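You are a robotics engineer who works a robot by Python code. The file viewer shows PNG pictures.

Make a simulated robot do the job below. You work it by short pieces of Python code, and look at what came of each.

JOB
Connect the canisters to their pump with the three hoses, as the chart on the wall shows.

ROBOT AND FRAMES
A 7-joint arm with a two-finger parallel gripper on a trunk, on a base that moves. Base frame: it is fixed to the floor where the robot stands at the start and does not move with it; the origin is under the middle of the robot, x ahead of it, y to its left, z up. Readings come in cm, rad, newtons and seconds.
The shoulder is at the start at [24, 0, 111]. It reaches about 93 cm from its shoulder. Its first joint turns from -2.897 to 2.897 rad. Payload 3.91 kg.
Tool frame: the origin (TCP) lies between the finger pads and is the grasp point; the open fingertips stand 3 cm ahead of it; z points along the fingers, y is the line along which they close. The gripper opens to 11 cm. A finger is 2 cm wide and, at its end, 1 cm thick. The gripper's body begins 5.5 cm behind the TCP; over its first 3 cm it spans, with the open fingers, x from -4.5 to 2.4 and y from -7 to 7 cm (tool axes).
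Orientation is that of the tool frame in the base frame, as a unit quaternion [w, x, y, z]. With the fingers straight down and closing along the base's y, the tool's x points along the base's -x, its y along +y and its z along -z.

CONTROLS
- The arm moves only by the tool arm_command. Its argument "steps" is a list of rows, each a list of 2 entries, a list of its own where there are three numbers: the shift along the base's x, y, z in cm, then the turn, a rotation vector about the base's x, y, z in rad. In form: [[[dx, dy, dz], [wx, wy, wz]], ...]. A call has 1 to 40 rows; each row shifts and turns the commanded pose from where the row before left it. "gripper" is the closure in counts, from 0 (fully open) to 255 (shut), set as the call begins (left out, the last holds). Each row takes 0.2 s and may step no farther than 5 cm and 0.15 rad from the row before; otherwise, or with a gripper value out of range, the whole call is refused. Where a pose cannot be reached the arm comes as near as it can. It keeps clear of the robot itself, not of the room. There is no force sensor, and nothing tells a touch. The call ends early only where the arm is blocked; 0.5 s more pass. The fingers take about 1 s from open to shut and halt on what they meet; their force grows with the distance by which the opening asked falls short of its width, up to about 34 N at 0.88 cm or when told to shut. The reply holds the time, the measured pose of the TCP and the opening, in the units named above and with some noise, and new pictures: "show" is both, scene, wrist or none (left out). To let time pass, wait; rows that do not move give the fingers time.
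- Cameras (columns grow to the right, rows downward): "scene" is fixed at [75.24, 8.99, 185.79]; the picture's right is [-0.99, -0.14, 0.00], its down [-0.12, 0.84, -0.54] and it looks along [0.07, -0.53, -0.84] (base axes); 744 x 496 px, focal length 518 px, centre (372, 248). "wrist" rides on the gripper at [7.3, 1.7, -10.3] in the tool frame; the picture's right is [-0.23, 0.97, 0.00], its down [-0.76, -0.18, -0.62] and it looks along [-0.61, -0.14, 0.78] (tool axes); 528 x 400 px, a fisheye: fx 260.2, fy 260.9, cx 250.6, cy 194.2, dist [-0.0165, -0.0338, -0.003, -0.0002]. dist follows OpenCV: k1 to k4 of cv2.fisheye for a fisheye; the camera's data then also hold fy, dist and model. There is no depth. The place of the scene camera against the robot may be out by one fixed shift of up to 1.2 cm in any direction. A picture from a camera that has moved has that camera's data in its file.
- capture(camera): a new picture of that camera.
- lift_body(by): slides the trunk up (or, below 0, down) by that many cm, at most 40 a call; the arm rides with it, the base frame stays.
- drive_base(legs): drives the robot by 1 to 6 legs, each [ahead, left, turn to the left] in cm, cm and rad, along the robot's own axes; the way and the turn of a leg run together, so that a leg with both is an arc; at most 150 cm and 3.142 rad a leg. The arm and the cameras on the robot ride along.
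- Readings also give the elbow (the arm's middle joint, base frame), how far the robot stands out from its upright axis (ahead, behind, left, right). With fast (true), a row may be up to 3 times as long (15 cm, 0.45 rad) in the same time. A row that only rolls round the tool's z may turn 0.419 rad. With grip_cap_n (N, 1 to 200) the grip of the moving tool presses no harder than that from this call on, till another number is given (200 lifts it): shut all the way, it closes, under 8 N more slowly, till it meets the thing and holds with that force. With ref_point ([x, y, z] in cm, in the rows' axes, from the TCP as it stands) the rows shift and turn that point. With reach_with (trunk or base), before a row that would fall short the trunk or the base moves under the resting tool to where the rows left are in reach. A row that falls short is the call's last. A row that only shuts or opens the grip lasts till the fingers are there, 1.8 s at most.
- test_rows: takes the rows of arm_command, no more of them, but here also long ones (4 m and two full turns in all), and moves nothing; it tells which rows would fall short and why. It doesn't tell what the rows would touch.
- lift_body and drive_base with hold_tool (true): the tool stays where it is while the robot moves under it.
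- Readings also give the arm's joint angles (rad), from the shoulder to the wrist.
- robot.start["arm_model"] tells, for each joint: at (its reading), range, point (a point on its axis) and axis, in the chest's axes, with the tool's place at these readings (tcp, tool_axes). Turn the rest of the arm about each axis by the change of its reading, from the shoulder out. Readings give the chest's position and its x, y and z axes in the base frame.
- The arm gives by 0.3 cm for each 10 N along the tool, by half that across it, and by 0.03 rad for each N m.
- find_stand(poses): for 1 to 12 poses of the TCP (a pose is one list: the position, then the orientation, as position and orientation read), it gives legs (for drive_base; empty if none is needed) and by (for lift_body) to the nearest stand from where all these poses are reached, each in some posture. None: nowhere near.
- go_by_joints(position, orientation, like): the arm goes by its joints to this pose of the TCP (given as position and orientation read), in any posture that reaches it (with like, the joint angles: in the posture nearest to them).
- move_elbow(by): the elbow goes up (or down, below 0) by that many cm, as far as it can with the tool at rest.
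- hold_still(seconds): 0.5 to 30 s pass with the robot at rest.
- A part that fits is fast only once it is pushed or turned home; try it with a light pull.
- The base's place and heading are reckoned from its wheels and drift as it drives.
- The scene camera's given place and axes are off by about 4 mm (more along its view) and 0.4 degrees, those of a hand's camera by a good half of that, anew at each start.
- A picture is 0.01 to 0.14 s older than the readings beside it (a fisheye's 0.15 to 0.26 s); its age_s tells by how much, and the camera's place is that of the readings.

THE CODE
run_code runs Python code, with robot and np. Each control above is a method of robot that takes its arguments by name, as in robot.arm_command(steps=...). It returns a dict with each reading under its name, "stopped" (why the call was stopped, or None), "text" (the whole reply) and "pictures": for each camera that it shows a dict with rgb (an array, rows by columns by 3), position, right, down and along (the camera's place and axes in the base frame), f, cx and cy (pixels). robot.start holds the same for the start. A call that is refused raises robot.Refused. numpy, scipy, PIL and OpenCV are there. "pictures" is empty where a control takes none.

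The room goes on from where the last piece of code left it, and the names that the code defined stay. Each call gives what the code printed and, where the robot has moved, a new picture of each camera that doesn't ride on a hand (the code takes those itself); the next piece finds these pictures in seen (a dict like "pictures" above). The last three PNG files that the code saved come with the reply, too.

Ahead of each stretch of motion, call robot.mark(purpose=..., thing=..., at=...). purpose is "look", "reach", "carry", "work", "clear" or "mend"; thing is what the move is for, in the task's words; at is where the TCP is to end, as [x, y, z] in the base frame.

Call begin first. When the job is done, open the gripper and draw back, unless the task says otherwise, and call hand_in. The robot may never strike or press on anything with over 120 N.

Request:
begin()

```text
The code runs in /workdir/runs/start0.
t: 0.0
position: [45.96, -27.49, 116.41]
orientation: [0.0, 0.001, 1.0, 0.002]
finger_gap: 11.0
joint angles: [-0.25, 1.937, 1.031, 2.037, 0.983, 1.841, 1.169]
elbow: [56.79, 5.2, 125.51]
trunk travel left (down, up): [-62.5, 5.7]
robot x, y, heading: [-0.07, 0.14, 0.002]
stands out: [64.2, 34.0, 34.0, 34.4]
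chest position: [13.91, -0.04, 111.09]
chest axes: [[1.0, 0.0, 0.0], [0.0, 1.0, 0.0], [0.0, 0.0, 1.0]]
at 0 s; pictures: scene
```

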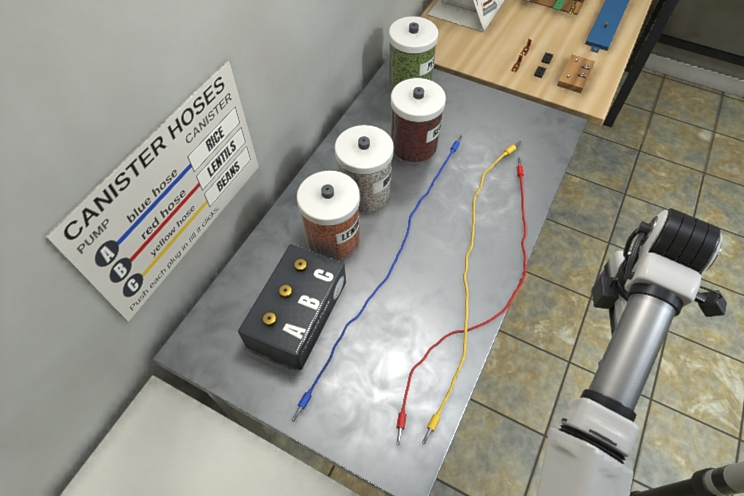

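```python
import cv2, json
from PIL import Image
s=robot.start
print({k:v for k,v in s.items() if k not in('pictures','text')})
p=s['pictures']['scene']
print({k:v for k,v in p.items() if k!='rgb'})
def save(name,rgb,box=None,z=1):
    im=Image.fromarray(rgb)
    if box: im=im.crop(box)
    if z!=1: im=im.resize((int(im.width*z),int(im.height*z)),Image.LANCZOS)
    im.save(name)
save('a.png',p['rgb'],(30,40,290,330),4)
save('b.png',p['rgb'],(220,0,540,290),4)
w=robot.capture(camera='wrist')
pw=w['pictures']['wrist']
print({k:v for k,v in pw.items() if k!='rgb'})
save('c.png',pw['rgb'],None,2)
```

```text
{'stopped': None, 't': 0.0, 'position': [45.96, -27.49, 116.41], 'orientation': [0.0, 0.001, 1.0, 0.002], 'finger_gap': 11.0, 'joint angles': [-0.25, 1.937, 1.031, 2.037, 0.983, 1.841, 1.169], 'elbow': [56.79, 5.2, 125.51], 'trunk travel left (down, up)': [-62.5, 5.7], 'robot x, y, heading': [-0.07, 0.14, 0.002], 'stands out': [64.2, 34.0, 34.0, 34.4], 'chest position': [13.91, -0.04, 111.09], 'chest axes': [[1.0, 0.0, 0.0], [0.0, 1.0, 0.0], [0.0, 0.0, 1.0]], 'arm_model': {'at': [-0.24958, 1.93662, 1.03166, 2.03715, 0.9821, 1.8415, 1.16937], 'range': [[-2.86234, 2.86234], [-1.15192, 2.16421], [-2.56563, 2.56563], [0.03491, 2.56563], [-2.86234, 2.86234], [-2.00713, 2.00713], [-3.00197, 3.00197]], 'point': [[10.0, 0.0, 10.0], [10.0, 0.0, 0.0], [19.77, 2.49, 3.86], [42.7, 5.21, 14.57], [41.27, -5.67, 19.54], [32.05, -27.39, 26.08], [32.05, -27.39, 19.08]], 'axis': [[0.0, 0.0, -1.0], [0.247, -0.969, 0.0], [0.9049, 0.2307, 0.3577], [0.4242, -0.4216, -0.8014], [-0.3764, -0.887, 0.2674], [0.9205, -0.3906, 0.0], [0.0, -0.0001, -1.0]], 'slides': [False, False, False, False, False, False, False], 'tcp': [32.05, -27.39, 5.58], 'tool_axes': [[-1.0, -0.0001, 0.0], [-0.0001, 1.0, -0.0001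], [0.0, -0.0001, -1.0]]}}
{'position': array([ 75.24,   8.99, 185.79]), 'right': array([-0.9905, -0.1373,  0.    ]), 'down': array([-0.1159,  0.8358, -0.5367]), 'along': array([ 0.0737, -0.5316, -0.8438]), 'f': 517.7, 'cx': 372.0, 'cy': 248.0, 'age_s': 0.11}
{'position': array([ 38.78, -25.8 , 126.8 ]), 'right': array([ 2.265e-01,  9.741e-01, -4.000e-04]), 'down': array([ 0.7623, -0.177 ,  0.6225]), 'along': array([ 0.6062, -0.1413, -0.7827]), 'f': 260.2, 'cx': 250.6, 'cy': 194.2, 'fy': 260.9, 'dist': array([-0.0165, -0.0338, -0.003 , -0.0002]), 'model': 'fisheye', 'age_s': 0.162}
at 0 s; pictures: a.png, b.png, c.png
```

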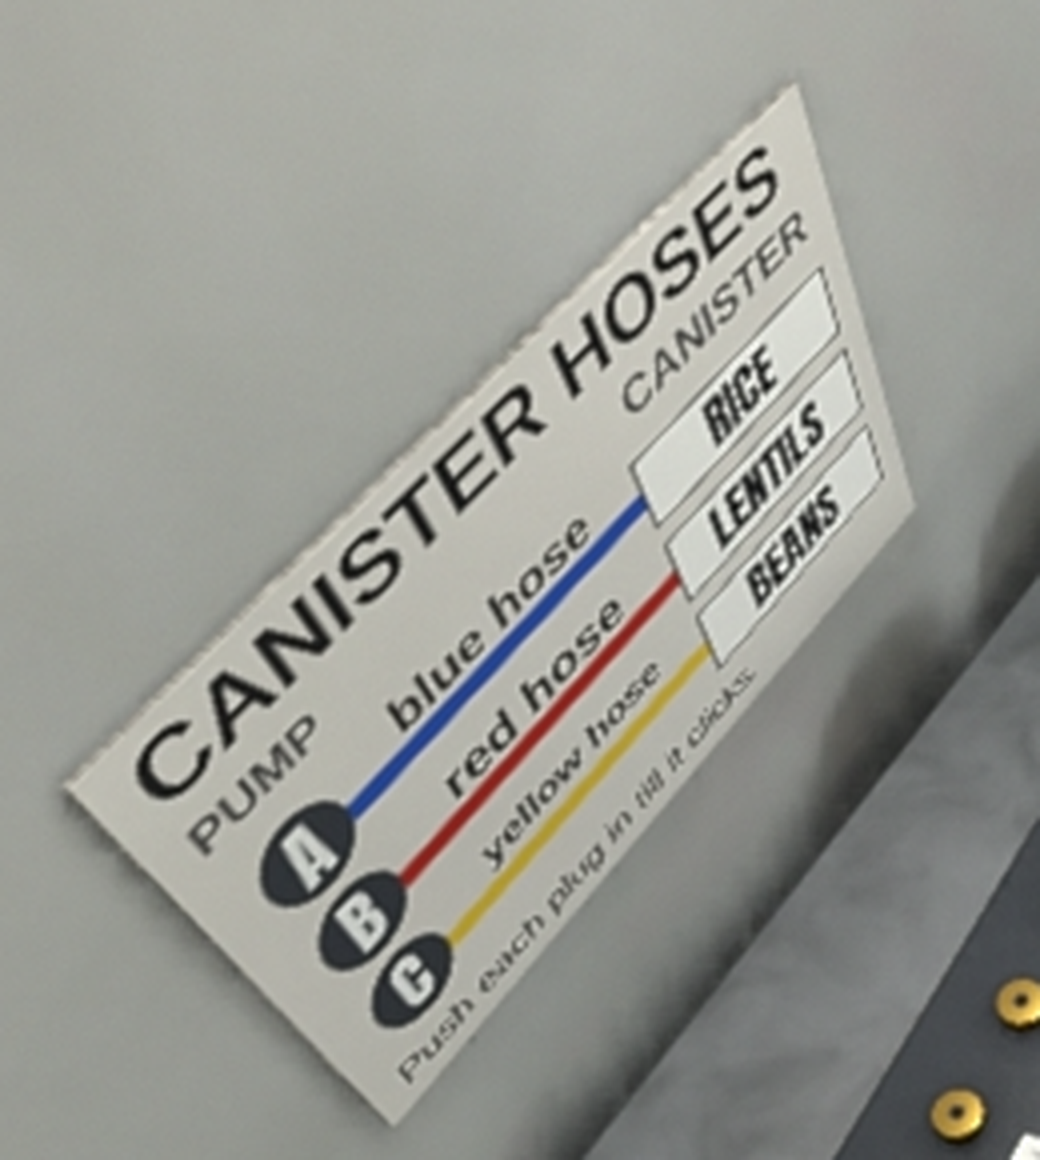

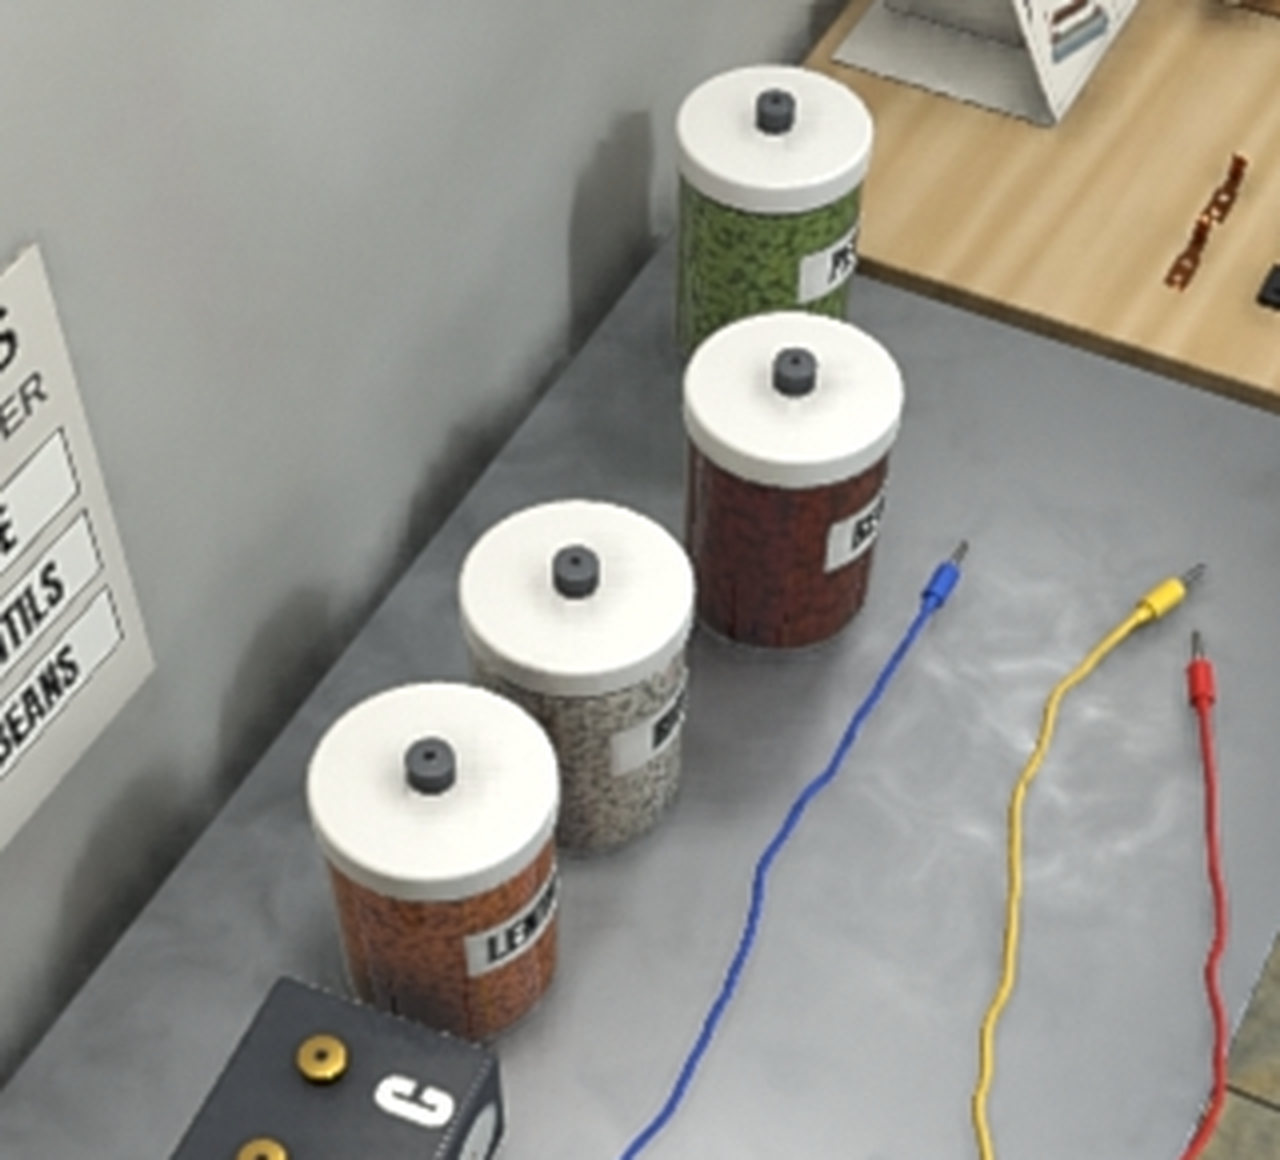

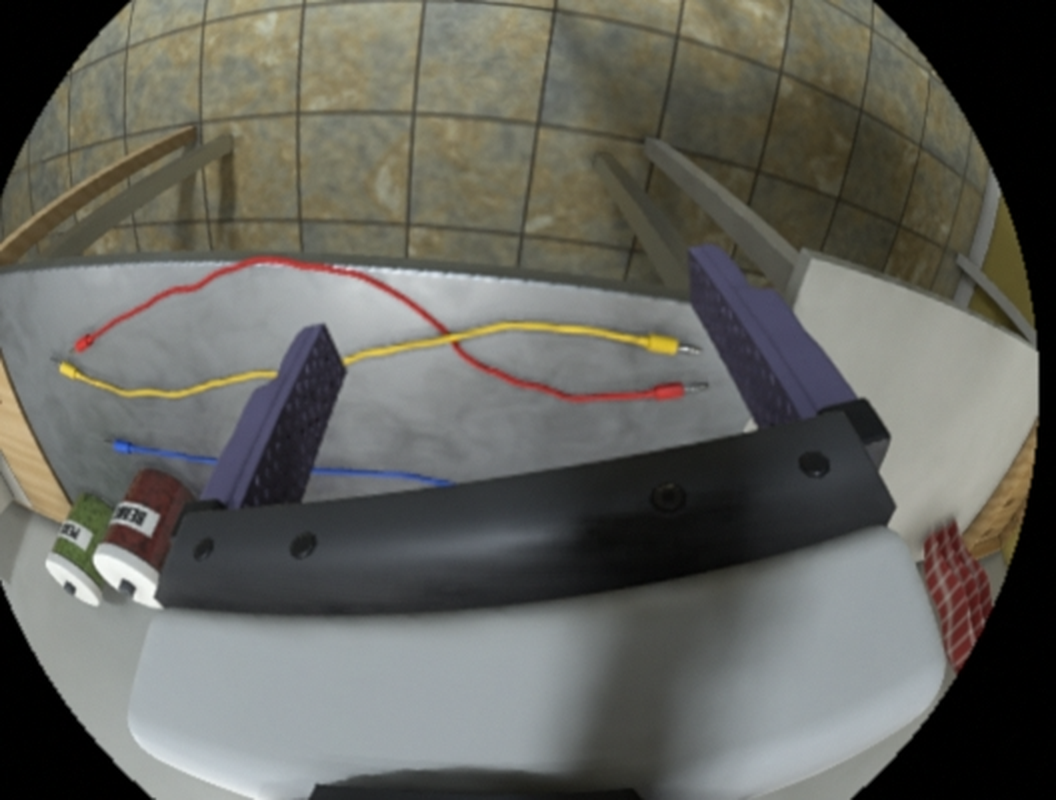

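```python
from scipy.spatial.transform import Rotation as Rot
def ray(c,u,v):
    x=(u-c['cx'])/c['f']; y=(v-c['cy'])/c.get('fy',c['f'])
    if c.get('model')=='fisheye':
        td=np.hypot(x,y); k=c['dist']; th=td
        for i in range(30):
            f=th*(1+k[0]*th**2+k[1]*th**4+k[2]*th**6+k[3]*th**8)-td
            df=1+3*k[0]*th**2+5*k[1]*th**4+7*k[2]*th**6+9*k[3]*th**8
            th-=f/df
        d=np.array([np.sin(th)*x/max(td,1e-9),np.sin(th)*y/max(td,1e-9),np.cos(th)])
    else: d=np.array([x,y,1.])
    d=d[0]*np.array(c['right'])+d[1]*np.array(c['down'])+d[2]*np.array(c['along'])
    return np.array(c['position'],float),d/np.linalg.norm(d)
def proj(c,P):
    d=np.array(P,float)-c['position']
    x,y,z=d@c['right'],d@c['down'],d@c['along']
    if c.get('model')=='fisheye':
        r=np.hypot(x,y); th=np.arctan2(r,z); k=c['dist']
        td=th*(1+k[0]*th**2+k[1]*th**4+k[2]*th**6+k[3]*th**8)
        return np.array([c['cx']+c['f']*td*x/r,c['cy']+c['fy']*td*y/r])
    return np.array([c['cx']+c['f']*x/z,c['cy']+c['f']*y/z])
def onz(c,u,v,z):
    o,d=ray(c,u,v); return o+d*(z-o[2])/d[2]
def tri(obs):
    A=np.zeros((3,3));b=np.zeros(3);rs=[ray(*o) for o in obs]
    for o,d in rs:
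        M=np.eye(3)-np.outer(d,d);A+=M;b+=M@o
    P=np.linalg.solve(A,b)
    return P,[round(float(np.linalg.norm(np.cross(P-o,d))),2) for o,d in rs]
np.set_printoptions(precision=2,suppress=True,linewidth=160)
S0=p;W0=pw
for n,a,b in [('y near',(433.5,423),(331,172.5)),('r near',(402,421),(334.5,195.5)),('r far',(520,170),(42,171)),('y far',(511,149),(34,185)),('b far',(455,146),(61,223.5)),('cross',(466,331),(226,169.5))]:
    print(n,tri([(S0,*a),(W0,*b)]))
# average several still pictures
def stack(cam,n=8):
    ps=[robot.capture(camera=cam)['pictures'][cam] for i in range(n)]
    c=dict(ps[-1]); c['rgb']=np.mean([q['rgb'].astype(float) for q in ps],0).round().astype(np.uint8)
    for k in('position','right','down','along'): c[k]=np.mean([q[k] for q in ps],0)
    return c
S0=stack('scene',6)
save('a.png',S0['rgb'],(220,220,380,380),7)
save('b.png',S0['rgb'],(280,360,460,460),7)
save('c.png',S0['rgb'],(430,120,550,200),9)
```

```text
y near (array([ 67.42, -16.76,  87.43]), [0.33, 0.33])
r near (array([ 73.22, -16.28,  87.45]), [0.29, 0.29])
r far (array([ 50.85, -79.99,  87.83]), [0.41, 0.41])
y far (array([ 53.14, -86.33,  88.3 ]), [0.4, 0.4])
b far (array([ 67.08, -85.97,  87.96]), [0.2, 0.2])
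cross (array([ 62.18, -35.57,  88.17]), [0.19, 0.19])
at 0 s; pictures: a.png, b.png, c.png
```

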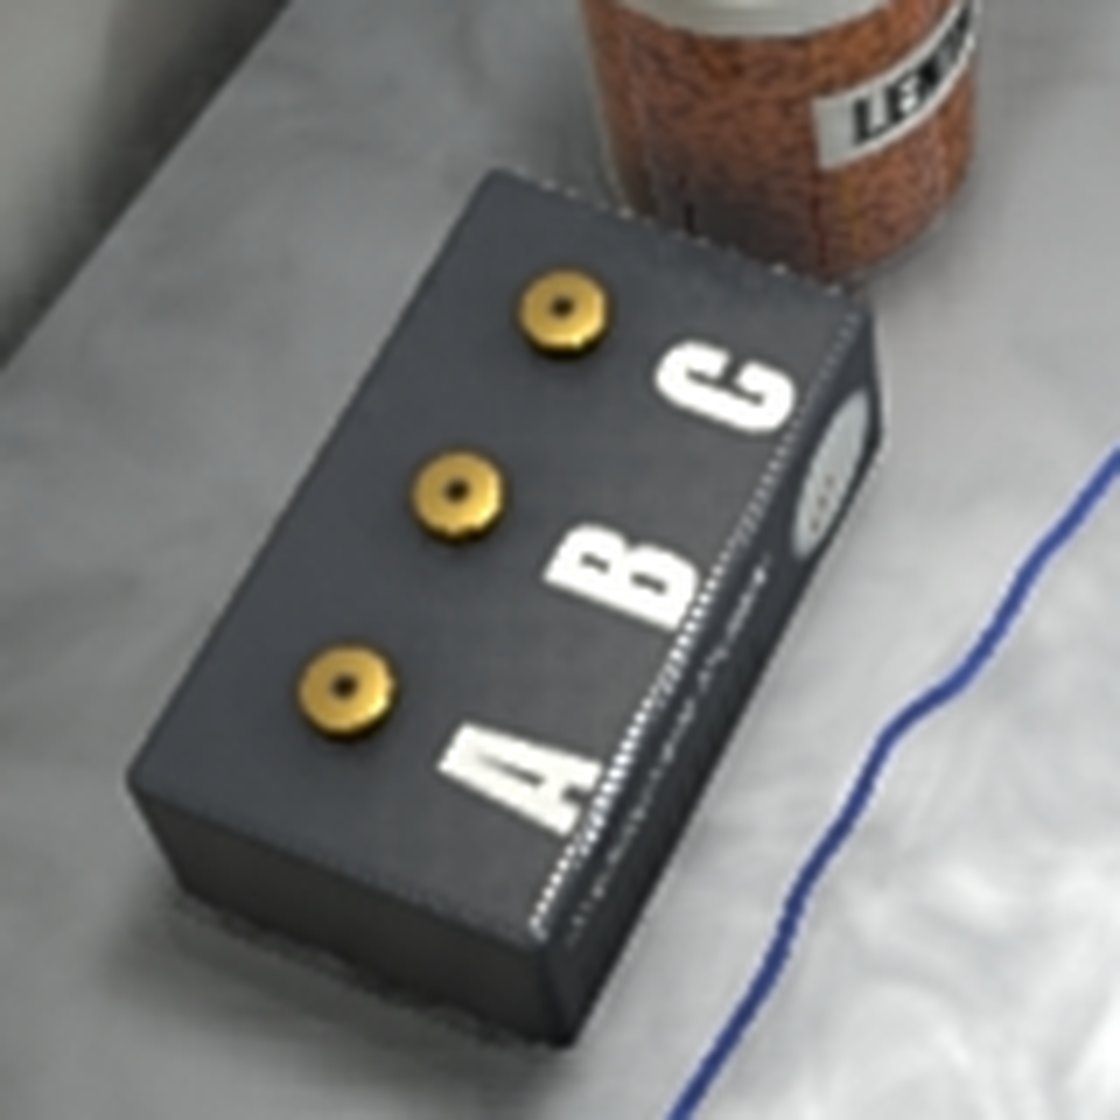

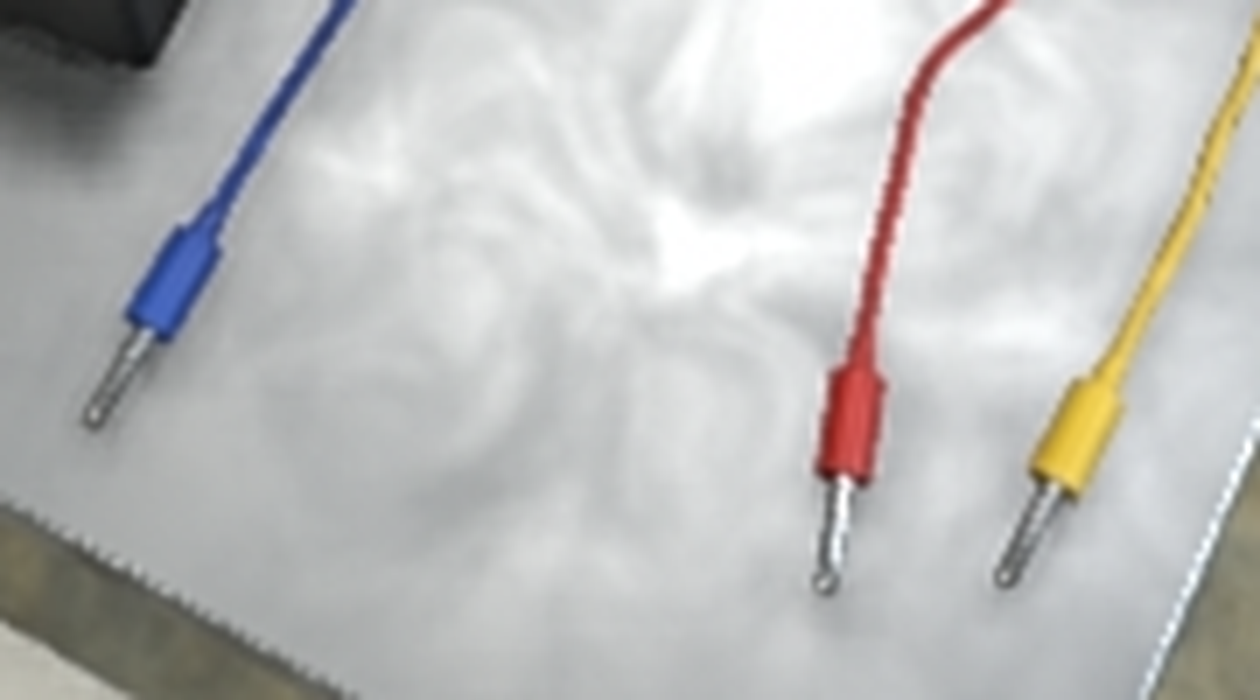

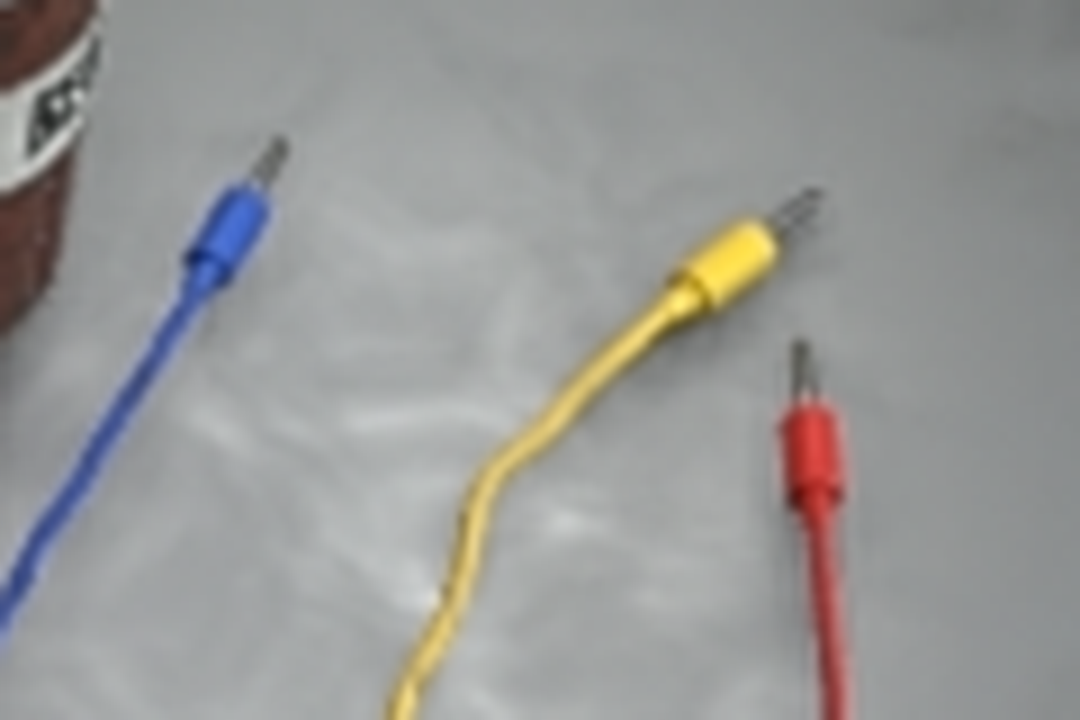

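```python
ZT=87.0
def vert(c,bot,top,z0):
    B=onz(c,*bot,z0); o,d=ray(c,*top); s=((B-o)[:2]@d[:2])/(d[:2]@d[:2]); return B,o+s*d
print('pump corner',vert(S0,(220+568/7-.5,220+1048/7-.5),(220+538/7-.5,220+945/7-.5),ZT))
print('pump corner2',vert(S0,(220+185/7-.5,220+895/7-.5),(220+128/7-.5,220+778/7-.5),ZT))
print('beans',tri([(S0,418.2,89.5),(W0,66,297)]),'peas',tri([(S0,413.3,25),(W0,36,297)]))
for n,u in [('front1',(431,490)),('front2',(586,122)),('backL',(154,359)),('backR',(386,60))]: print(n,onz(S0,*u,ZT))
def px(box,z,u,v): return (box[0]+u/z-.5,box[1]+v/z-.5)
for n,pts in [('b near',[(200,235),(148,330),(92,420)]),('r near',[(858,372),(842,476),(824,586)]),('y near',[(1100,388),(1055,484),(1005,578)])]:
    Q=[onz(S0,*px((280,360),7,*q),87.7) for q in pts];print(n,Q,np.linalg.norm(Q[1]-Q[0]),np.linalg.norm(Q[2]-Q[1]),np.degrees(np.arctan2(*(Q[2]-Q[0])[1::-1])))
for n,pts in [('b far',[(208,270),(248,198),(282,143)]),('r far',[(816,497),(809,410),(800,345)]),('y far',[(692,290),(762,236),(820,192)])]:
    Q=[onz(S0,*px((430,120),9,*q),87.7) for q in pts];print(n,Q,np.linalg.norm(Q[1]-Q[0]),np.linalg.norm(Q[2]-Q[1]),np.degrees(np.arctan2(*(Q[2]-Q[0])[1::-1])))
for z in (94,95,96):
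  print(z,[onz(S0,*px((220,220),7,*q),z) for q in [(345,686),(457,490),(562,306)]])
for z in (104,106,108):
  print(z,[onz(S0,*px((220,0),4,*q),z) for q in [(430,757),(576,562),(795,360),(776,100)]])
# top view map
def topview(c,z,x0=30,x1=115,y0=-115,y1=5,k=10):
    X,Y=np.meshgrid(np.arange(x1,x0,-1/k),np.arange(y1,y0,-1/k),indexing='ij')
    d=np.stack([X,Y,np.full_like(X,z)],-1)-c['position']
    zz=d@c['along'];u=c['cx']+c['f']*(d@c['right'])/zz;v=c['cy']+c['f']*(d@c['down'])/zz
    im=cv2.remap(c['rgb'],u.astype('f4'),v.astype('f4'),cv2.INTER_CUBIC)
    for x in range(int(np.ceil(x0/10)*10),x1,10):
        r=int((x1-x)*k);cv2.line(im,(0,r),(im.shape[1],r),(0,255,255),1);cv2.putText(im,str(x),(2,r-2),0,.5,(0,255,255),1)
    for y in range(int(np.ceil(y0/10)*10),y1,10):
        r=int((y1-y)*k);cv2.line(im,(r,0),(r,im.shape[0]),(0,255,255),1);cv2.putText(im,str(y),(r+2,14),0,.5,(0,255,255),1)
    return im
save('a.png',topview(S0,87.5))
save('b.png',S0['rgb'],(440,305,495,360),16)
save('c.png',S0['rgb'],(540,180,744,400),5)
```

```text
pump corner (array([ 93.9 , -23.31,  87.  ]), array([ 93.78, -23.38,  94.85]))
pump corner2 (array([105.78, -26.25,  87.  ]), array([105.65, -26.36,  95.18]))
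beans (array([ 78.08, -84.98, 105.02]), [0.81, 0.81]) peas (array([  81.47, -108.71,  105.22]), [0.69, 0.69])
front1 [66.81 -5.14 87.  ]
front2 [  32.64 -100.69   87.  ]
backL [123.24 -21.36  87.  ]
backR [  88.79 -118.72   87.  ]
b near [array([ 91.37, -18.68,  87.7 ]), array([ 92.24, -15.97,  87.7 ]), array([ 93.21, -13.45,  87.7 ])] 2.8431445187315036 2.70302484070202 70.68668186823025
r near [array([ 73.24, -17.48,  87.7 ]), array([ 73.37, -14.74,  87.7 ]), array([ 73.53, -11.93,  87.7 ])] 2.7411976178892234 2.8167693188696896 87.00677759209469
y near [array([ 66.81, -17.95,  87.7 ]), array([ 67.81, -15.31,  87.7 ]), array([ 68.91, -12.77,  87.7 ])] 2.82100237807729 2.764603301795804 67.9773397229246
b far [array([ 67.51, -85.17,  87.7 ]), array([ 66.52, -88.12,  87.7 ]), array([ 65.65, -90.44,  87.7 ])] 3.1101345244699456 2.469501106412544 -109.38632151833242
r far [array([ 50.54, -79.05,  87.7 ]), array([ 50.68, -82.21,  87.7 ]), array([ 50.9 , -84.61,  87.7 ])] 3.161054692013476 2.4094540022069286 -86.2680703358999
y far [array([ 53.9 , -86.29,  87.7 ]), array([ 51.92, -88.66,  87.7 ]), array([ 50.25, -90.62,  87.7 ])] 3.0846704516939756 2.5727291547369413 -130.11671613742683
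94 [array([100.86, -30.3 ,  94.  ]), array([ 99.18, -36.7 ,  94.  ]), array([ 97.5 , -43.11,  94.  ])]
95 [array([100.58, -29.87,  95.  ]), array([ 98.92, -36.21,  95.  ]), array([ 97.26, -42.54,  95.  ])]
96 [array([100.3 , -29.44,  96.  ]), array([ 98.66, -35.71,  96.  ]), array([ 97.02, -41.97,  96.  ])]
104 [array([ 93.33, -55.34, 104.  ]), array([ 88.  , -69.66, 104.  ]), array([ 77.73, -87.28, 104.  ]), array([  81.16, -111.73,  104.  ])]
106 [array([ 92.89, -53.76, 106.  ]), array([ 87.68, -67.73, 106.  ]), array([ 77.67, -84.92, 106.  ]), array([  81.02, -108.78,  106.  ])]
108 [array([ 92.45, -52.19, 108.  ]), array([ 87.37, -65.81, 108.  ]), array([ 77.61, -82.57, 108.  ]), array([  80.87, -105.83,  108.  ])]
at 0 s; pictures: a.png, b.png, c.png
```

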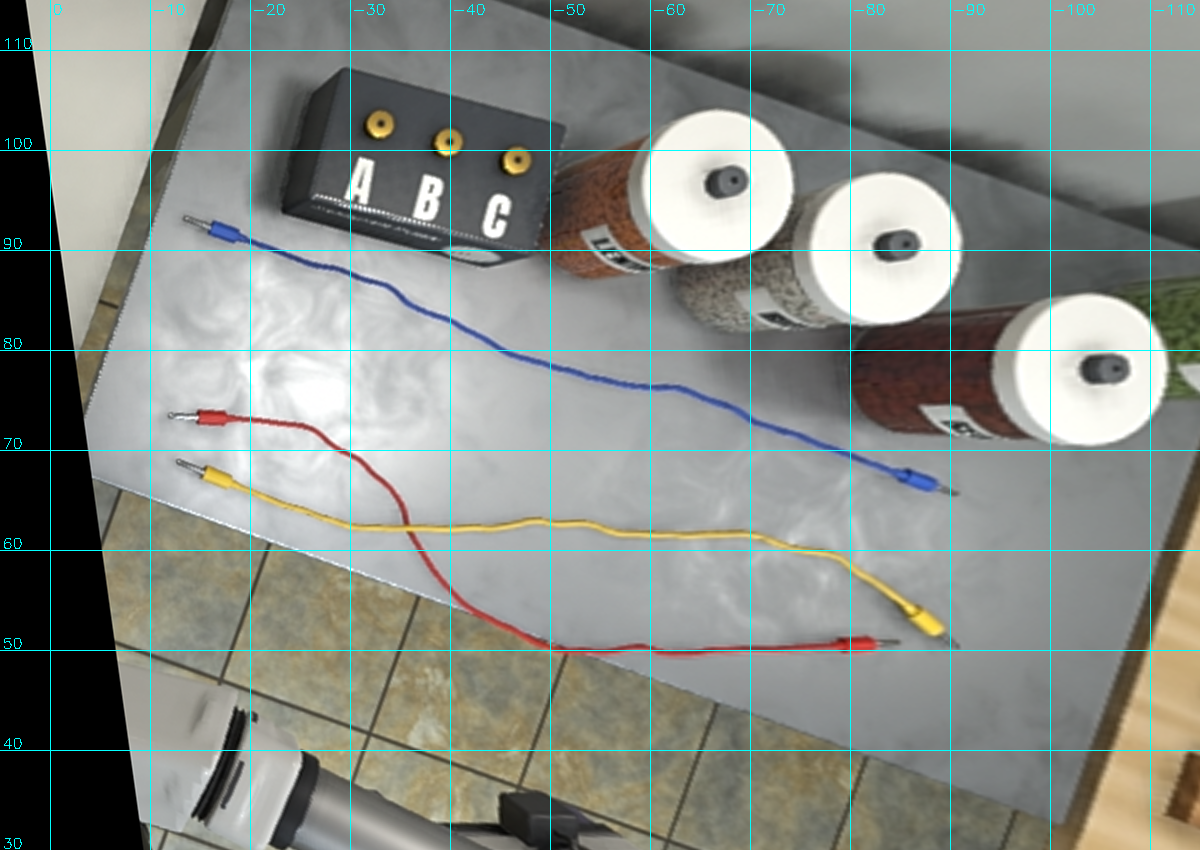

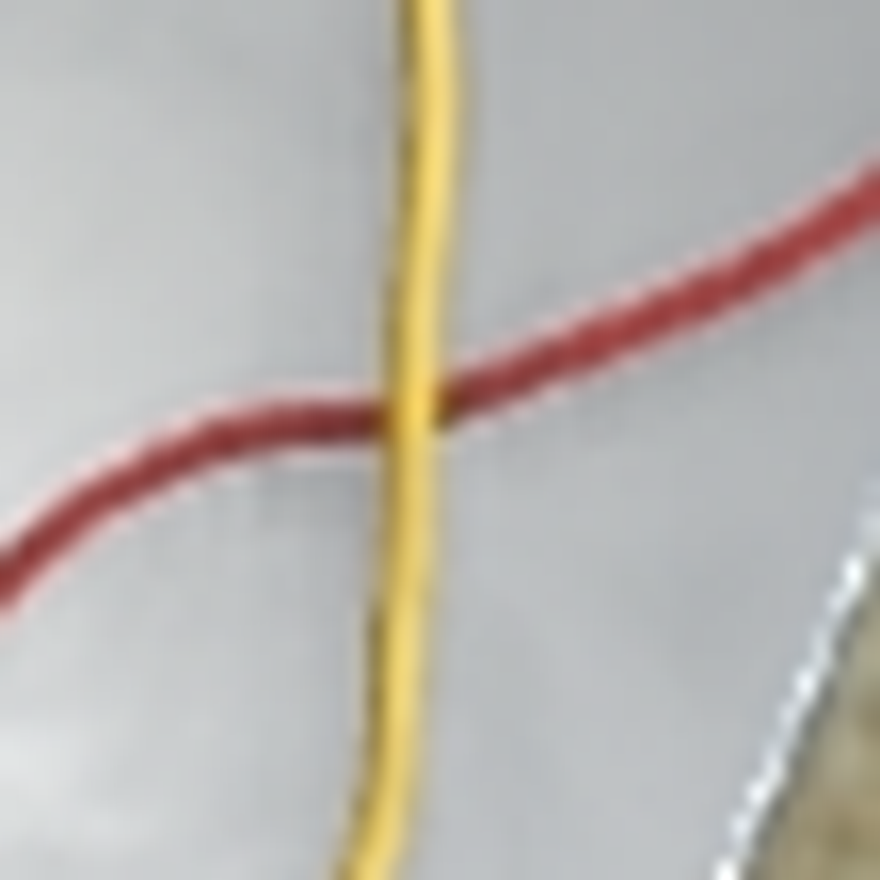

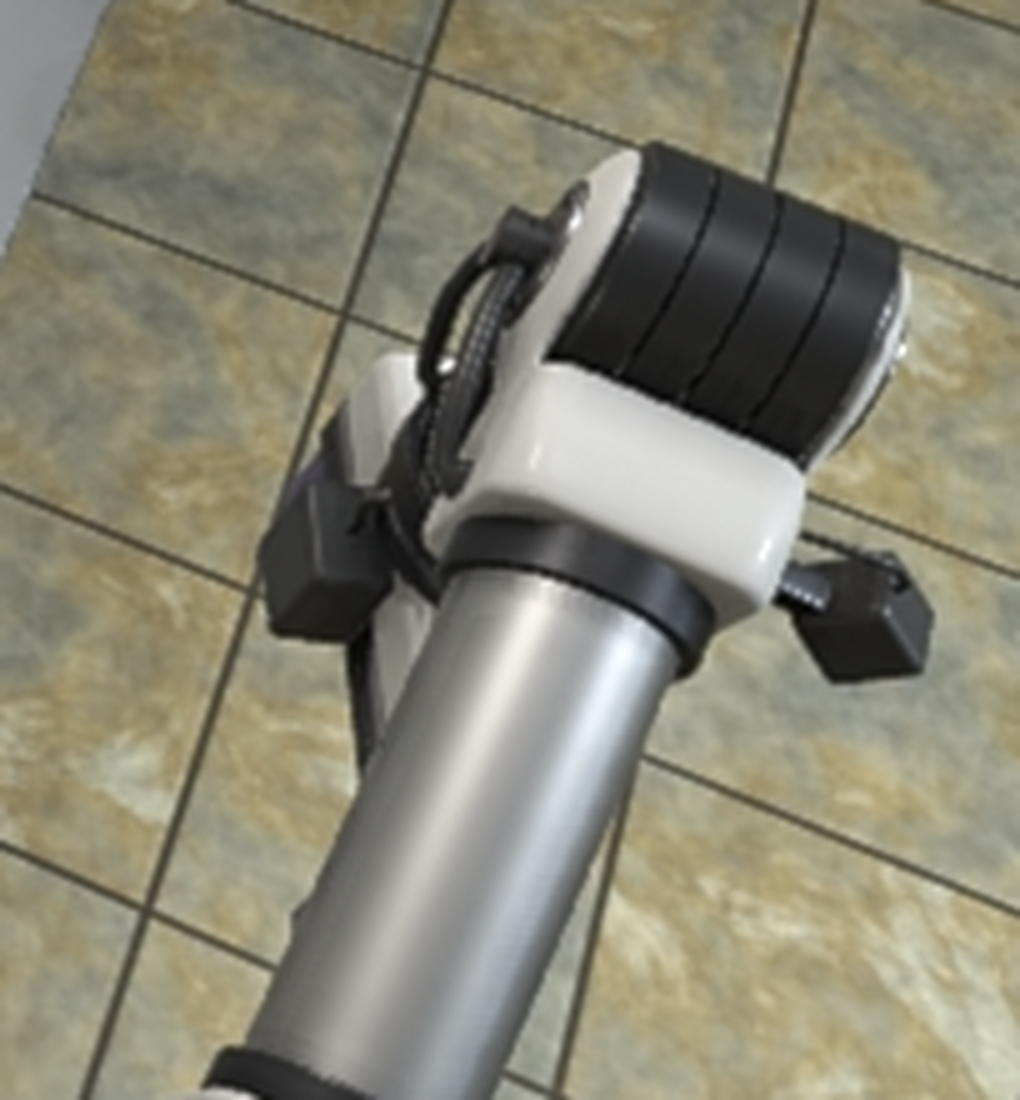

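```python
W0=stack('wrist',6)
save('a.png',W0['rgb'],(90,150,200,270),9)
save('b.png',W0['rgb'],(330,110,450,230),9)
def Rq(q): return Rot.from_quat([q[1],q[2],q[3],q[0]]).as_matrix()
def qR(R):
    q=Rot.from_matrix(R).as_quat(); return [q[3],q[0],q[1],q[2]]
rs=[robot.capture(camera='wrist') for i in range(6)]
print(rs[0].keys())
for r in rs: print(r.get('position'),r.get('orientation'),r['pictures']['wrist']['position'],np.round(r['pictures']['wrist']['along'],4).tolist(),r.get('t'))
R0=Rq(s['orientation']);P0=np.array(s['position'])
print('cam in tool',R0.T@(W0['position']-P0),[np.round(R0.T@W0[k],4).tolist() for k in('right','down','along')])
```

```text
dict_keys(['stopped', 'text', 'taken', 'pictures'])
None None [ 38.78 -25.8  126.8 ] [0.6062, -0.1413, -0.7827] None
None None [ 38.78 -25.8  126.8 ] [0.6062, -0.1413, -0.7827] None
None None [ 38.78 -25.8  126.8 ] [0.6062, -0.1413, -0.7827] None
None None [ 38.78 -25.8  126.8 ] [0.6062, -0.1413, -0.7827] None
None None [ 38.78 -25.8  126.8 ] [0.6062, -0.1413, -0.7827] None
None None [ 38.78 -25.8  126.8 ] [0.6062, -0.1413, -0.7827] None
cam in tool [  7.18   1.72 -10.38] [[-0.2246, 0.9745, 0.0043], [-0.7626, -0.173, -0.6232], [-0.6065, -0.1432, 0.7821]]
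at 0 s; pictures: a.png, b.png
```

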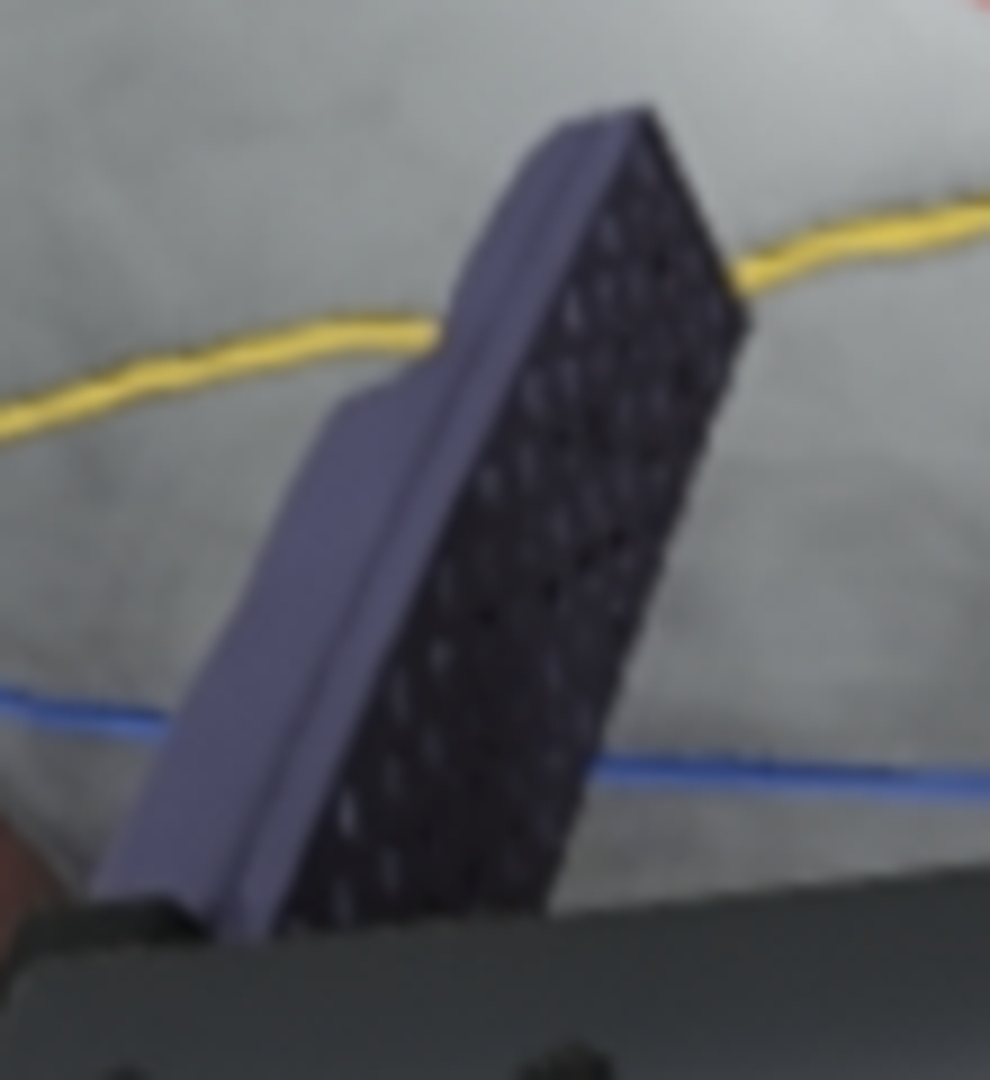

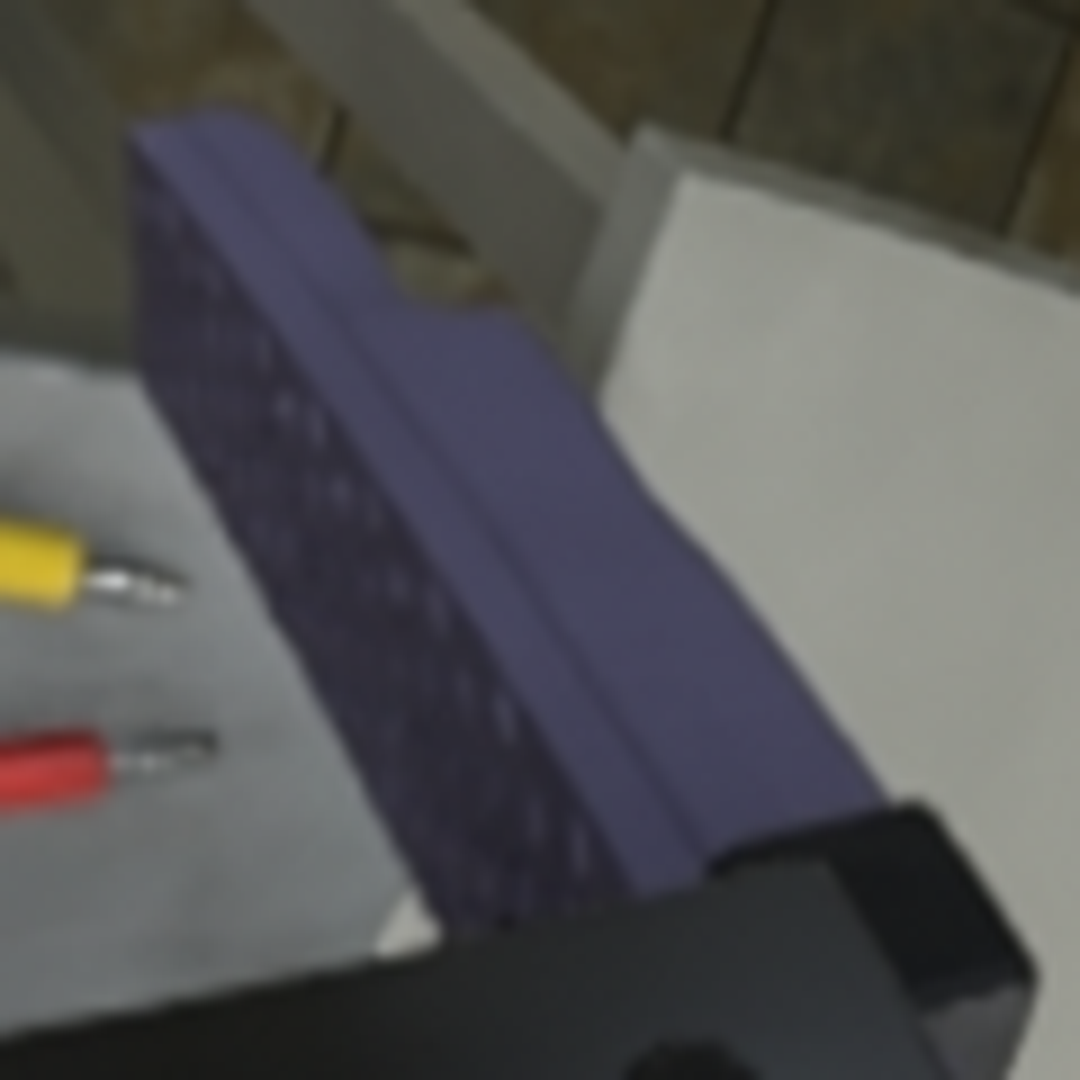

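```python
Rt=np.diag([-1,1,-1.])
CT=dict(W0); CT['position']=np.array([7.3,1.7,-10.3])
for k in('right','down','along'): CT[k]=Rt.T@W0[k]
obsF=[((1,-5.5,3),px((90,150),9,648,103)),((-1,-5.5,3),px((90,150),9,750,320)),((1,5.5,3),px((330,110),9,128,130)),((-1,5.5,3),px((330,110),9,140,378))]
for P,u in obsF:
    o,d=ray(CT,*u); print(P,np.array(u),proj(CT,P),o+d*(P[1]-o[1])/d[1])
am=s['arm_model'];AT=np.array(am['at']);RG=np.array(am['range']);PT=np.array(am['point']);AX=np.array(am['axis']);AX/=np.linalg.norm(AX,axis=1)[:,None]
def fk(q,full=False):
    R=np.eye(3);t=np.zeros(3);pts=[];axs=[]
    for i in range(7):
        pts.append(R@PT[i]+t);axs.append(R@AX[i])
        Ri=Rot.from_rotvec(AX[i]*(q[i]-AT[i])).as_matrix()
        t=t+R@(PT[i]-Ri@PT[i]);R=R@Ri
    P=R@np.array(am['tcp'])+t;Rr=R@np.array(am['tool_axes']).T
    return (P,Rr,np.array(pts),np.array(axs)) if full else (P,Rr)
def ik(P,R,q0,n=60):
    q=np.array(q0,float)
    for i in range(n):
        p_,R_,pts,axs=fk(q,True)
        e=np.r_[(P-p_)/30,Rot.from_matrix(R@R_.T).as_rotvec()]
        if np.linalg.norm(e)<1e-4: break
        J=np.r_[np.cross(axs,p_-pts).T/30,axs.T]
        dq=J.T@np.linalg.solve(J@J.T+1e-4*np.eye(6),e)
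        q=np.clip(q+dq*min(1,.3/np.abs(dq).max()),RG[:,0],RG[:,1])
    return q,np.linalg.norm(e)
ez=np.array([0,0,1.])
def az(a): return np.array([np.cos(np.radians(a)),np.sin(np.radians(a)),0])
TT=np.radians(40)
def Rgrasp(a,t=TT):
    a=az(a);z=np.sin(t)*a-np.cos(t)*ez;x=np.cos(t)*a+np.sin(t)*ez;return np.c_[x,np.cross(z,x),z]
def Rins(h,t=TT):
    h=az(h);z=-np.sin(t)*ez+np.cos(t)*h;x=-np.cos(t)*ez-np.sin(t)*h;return np.c_[x,np.cross(z,x),z]
def pose(Pplug,R): return np.array(Pplug,float)-R@np.array([0,0,2.6]),R
goals={'yn':pose((67.3,-16.6,87.7),Rgrasp(68)),'C':pose((97,-42,97.5),Rins(-20)),'rn':pose((73.3,-16.1,87.7),Rgrasp(87)),'B':pose((98.7,-35.8,97.5),Rins(-20)),
'bn':pose((91.8,-17.3,87.7),Rgrasp(71)),'A':pose((100.4,-29.6,97.5),Rins(-20)),
'bf':pose((67,-86.7,87.7),Rgrasp(-109)),'rice':pose((87.7,-67.7,107.5),Rins(-10)),'yf':pose((52.9,-87.5,87.7),Rgrasp(-130)),'beans':pose((77.7,-85,107.5),Rins(-15)),
'rf':pose((50.6,-80.6,87.7),Rgrasp(-86)),'len':pose((92.9,-53.8,107.5),Rins(-10))}
print(robot.find_stand(poses=[list(P)+qR(R) for P,R in goals.values()])['text'])
def chain(bx,by,bh,dz=0):
    Rb=Rot.from_rotvec([0,0,bh]).as_matrix();ch=np.array([bx,by,111.09+dz])+Rb@np.array([13.98,0,0])
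    q=AT.copy();Pp,Rp=fk(q)
    for n,(P,R) in goals.items():
        P=Rb.T@(P-ch);R=Rb.T@R;rv=Rot.from_matrix(R@Rp.T).as_rotvec()
        for f in np.linspace(0,1,12)[1:]:
            q,e=ik(Pp+(P-Pp)*f+ez*10*np.sin(np.pi*f),Rot.from_rotvec(rv*f).as_matrix()@Rp,q)
        Pp,Rp=P,R
        pts=fk(q,True)[2]
        print(n,q,'e %.3f'%e,'marg %.2f'%np.min(np.minimum(q-RG[:,0],RG[:,1]-q)),'elbow',Rb@pts[3]+ch,'wrist',Rb@pts[5]+ch)
nn=az(-19.6);ll=az(70.4)
for n_,l_ in [(18,-25),(12,-25)]:
    b=nn*n_+ll*l_;print(b);chain(b[0],b[1],np.radians(-19.6))
```

```text
(1, -5.5, 3) [161.5  160.94] [160.13 158.4 ] [ 0.8  -5.5   3.02]
(-1, -5.5, 3) [172.83 185.06] [172.19 183.81] [-1.11 -5.5   3.  ]
(1, 5.5, 3) [343.72 123.94] [341.08 120.87] [1.03 5.5  2.5 ]
(-1, 5.5, 3) [345.06 151.5 ] [342.76 150.79] [-0.76  5.5   2.5 ]
legs: [[7.5, -30.0, 0.0]]
by: 0.0
[  8.57 -29.59   0.  ]
yn [-1.19  2.16  2.4   2.43  1.85  1.08  3.  ] e 0.758 marg 0.00 elbow [ 53.57 -15.64 129.06] wrist [ 60.35 -34.64  99.03]
C [-1.3   1.63  1.58  1.84  2.08  0.83  2.38] e 0.000 marg 0.53 elbow [ 54.82 -10.35 113.17] wrist [ 80.37 -35.95 112.35]
rn [-1.19  2.16  2.31  2.08  1.65  1.27  3.  ] e 0.677 marg 0.00 elbow [ 53.68 -15.91 129.25] wrist [ 72.4  -31.75 102.67]
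B [-1.37  1.55  1.52  1.75  1.97  0.83  2.62] e 0.000 marg 0.38 elbow [ 52.77  -8.63 110.4 ] wrist [ 82.07 -29.75 112.35]
bn [-0.88  2.13  2.51  1.55  1.57  1.06  3.  ] e 1.152 marg 0.00 elbow [ 59.73 -22.87 127.66] wrist [ 86.96 -31.34 105.39]
A [-1.42  1.65  1.61  1.63  1.74  0.68  2.82] e 0.000 marg 0.19 elbow [ 51.29  -7.69 113.76] wrist [ 83.77 -23.55 112.35]
bf [-0.45  1.56  1.7   1.65  1.27  0.8   0.51] e 0.000 marg 0.61 elbow [ 67.32 -37.08 110.14] wrist [ 71.84 -72.66 105.4 ]
rice [-0.69  2.16  1.73  1.86  1.95  1.12  1.58] e 0.000 marg 0.00 elbow [ 60.8  -30.71 130.64] wrist [ 70.27 -64.63 122.35]
yf [-0.35  1.58  1.72  1.81  1.19  0.82  0.65] e 0.000 marg 0.58 elbow [ 67.21 -40.69 110.86] wrist [ 62.45 -76.13 105.4 ]
beans [-0.2   2.16  1.83  1.69  1.9   1.26  1.46] e 0.000 marg 0.00 elbow [ 60.77 -45.17 130.47] wrist [ 60.61 -80.42 122.35]
rf [-0.51  1.65  1.79  2.36  2.23  0.87 -0.95] e 0.000 marg 0.21 elbow [ 67.19 -35.18 113.22] wrist [ 49.57 -65.79 105.4 ]
len [-1.04  2.1   1.65  1.9   1.96  0.95  1.81] e 0.000 marg 0.07 elbow [ 57.3  -20.15 128.97] wrist [ 75.47 -50.73 122.35]
[  2.92 -27.58   0.  ]
yn [-1.05  2.16  2.46  2.27  1.77  1.08  3.  ] e 0.765 marg 0.00 elbow [ 50.78 -16.89 128.95] wrist [ 60.08 -33.8   98.35]
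C [-1.14  1.66  1.62  1.62  2.    0.77  2.45] e 0.000 marg 0.51 elbow [ 53.03 -12.32 113.97] wrist [ 80.37 -35.95 112.35]
rn [-1.07  2.16  2.33  1.9   1.59  1.28  3.  ] e 0.762 marg 0.00 elbow [ 50.46 -16.7  129.2 ] wrist [ 72.49 -31.14 104.41]
B [-1.21  1.62  1.59  1.53  1.87  0.73  2.67] e 0.000 marg 0.33 elbow [ 51.46 -10.48 112.91] wrist [ 82.07 -29.75 112.35]
bn [-0.82  1.99  2.43  1.29  1.57  1.16  3.  ] e 1.280 marg 0.00 elbow [ 56.83 -22.15 123.19] wrist [ 86.96 -31.34 105.39]
A [-1.25  1.62  1.6   1.41  1.69  0.69  2.91] e 0.000 marg 0.09 elbow [ 50.45  -9.47 112.85] wrist [ 83.77 -23.55 112.35]
bf [-0.37  1.51  1.64  1.4   1.2   0.91  0.69] e 0.000 marg 0.66 elbow [ 61.51 -38.13 108.52] wrist [ 71.84 -72.66 105.4 ]
rice [-0.58  2.09  1.79  1.63  1.94  1.07  1.71] e 0.000 marg 0.07 elbow [ 56.99 -31.53 128.44] wrist [ 70.27 -64.63 122.35]
yf [-0.31  1.53  1.68  1.6   1.12  0.93  0.82] e 0.000 marg 0.63 elbow [ 61.35 -40.17 109.25] wrist [ 62.45 -76.13 105.4 ]
beans [-0.14  2.11  1.9   1.48  1.89  1.18  1.59] e 0.000 marg 0.05 elbow [ 55.71 -45.12 128.59] wrist [ 60.61 -80.42 122.35]
rf [-0.51  1.69  1.8   2.2   2.09  0.74 -0.78] e 0.000 marg 0.37 elbow [ 61.4  -32.88 114.66] wrist [ 49.57 -65.79 105.4 ]
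len [-0.89  2.09  1.76  1.68  1.9   0.88  1.9 ] e 0.000 marg 0.07 elbow [ 54.24 -22.06 128.39] wrist [ 75.47 -50.73 122.35]
at 0 s; pictures: scene
```

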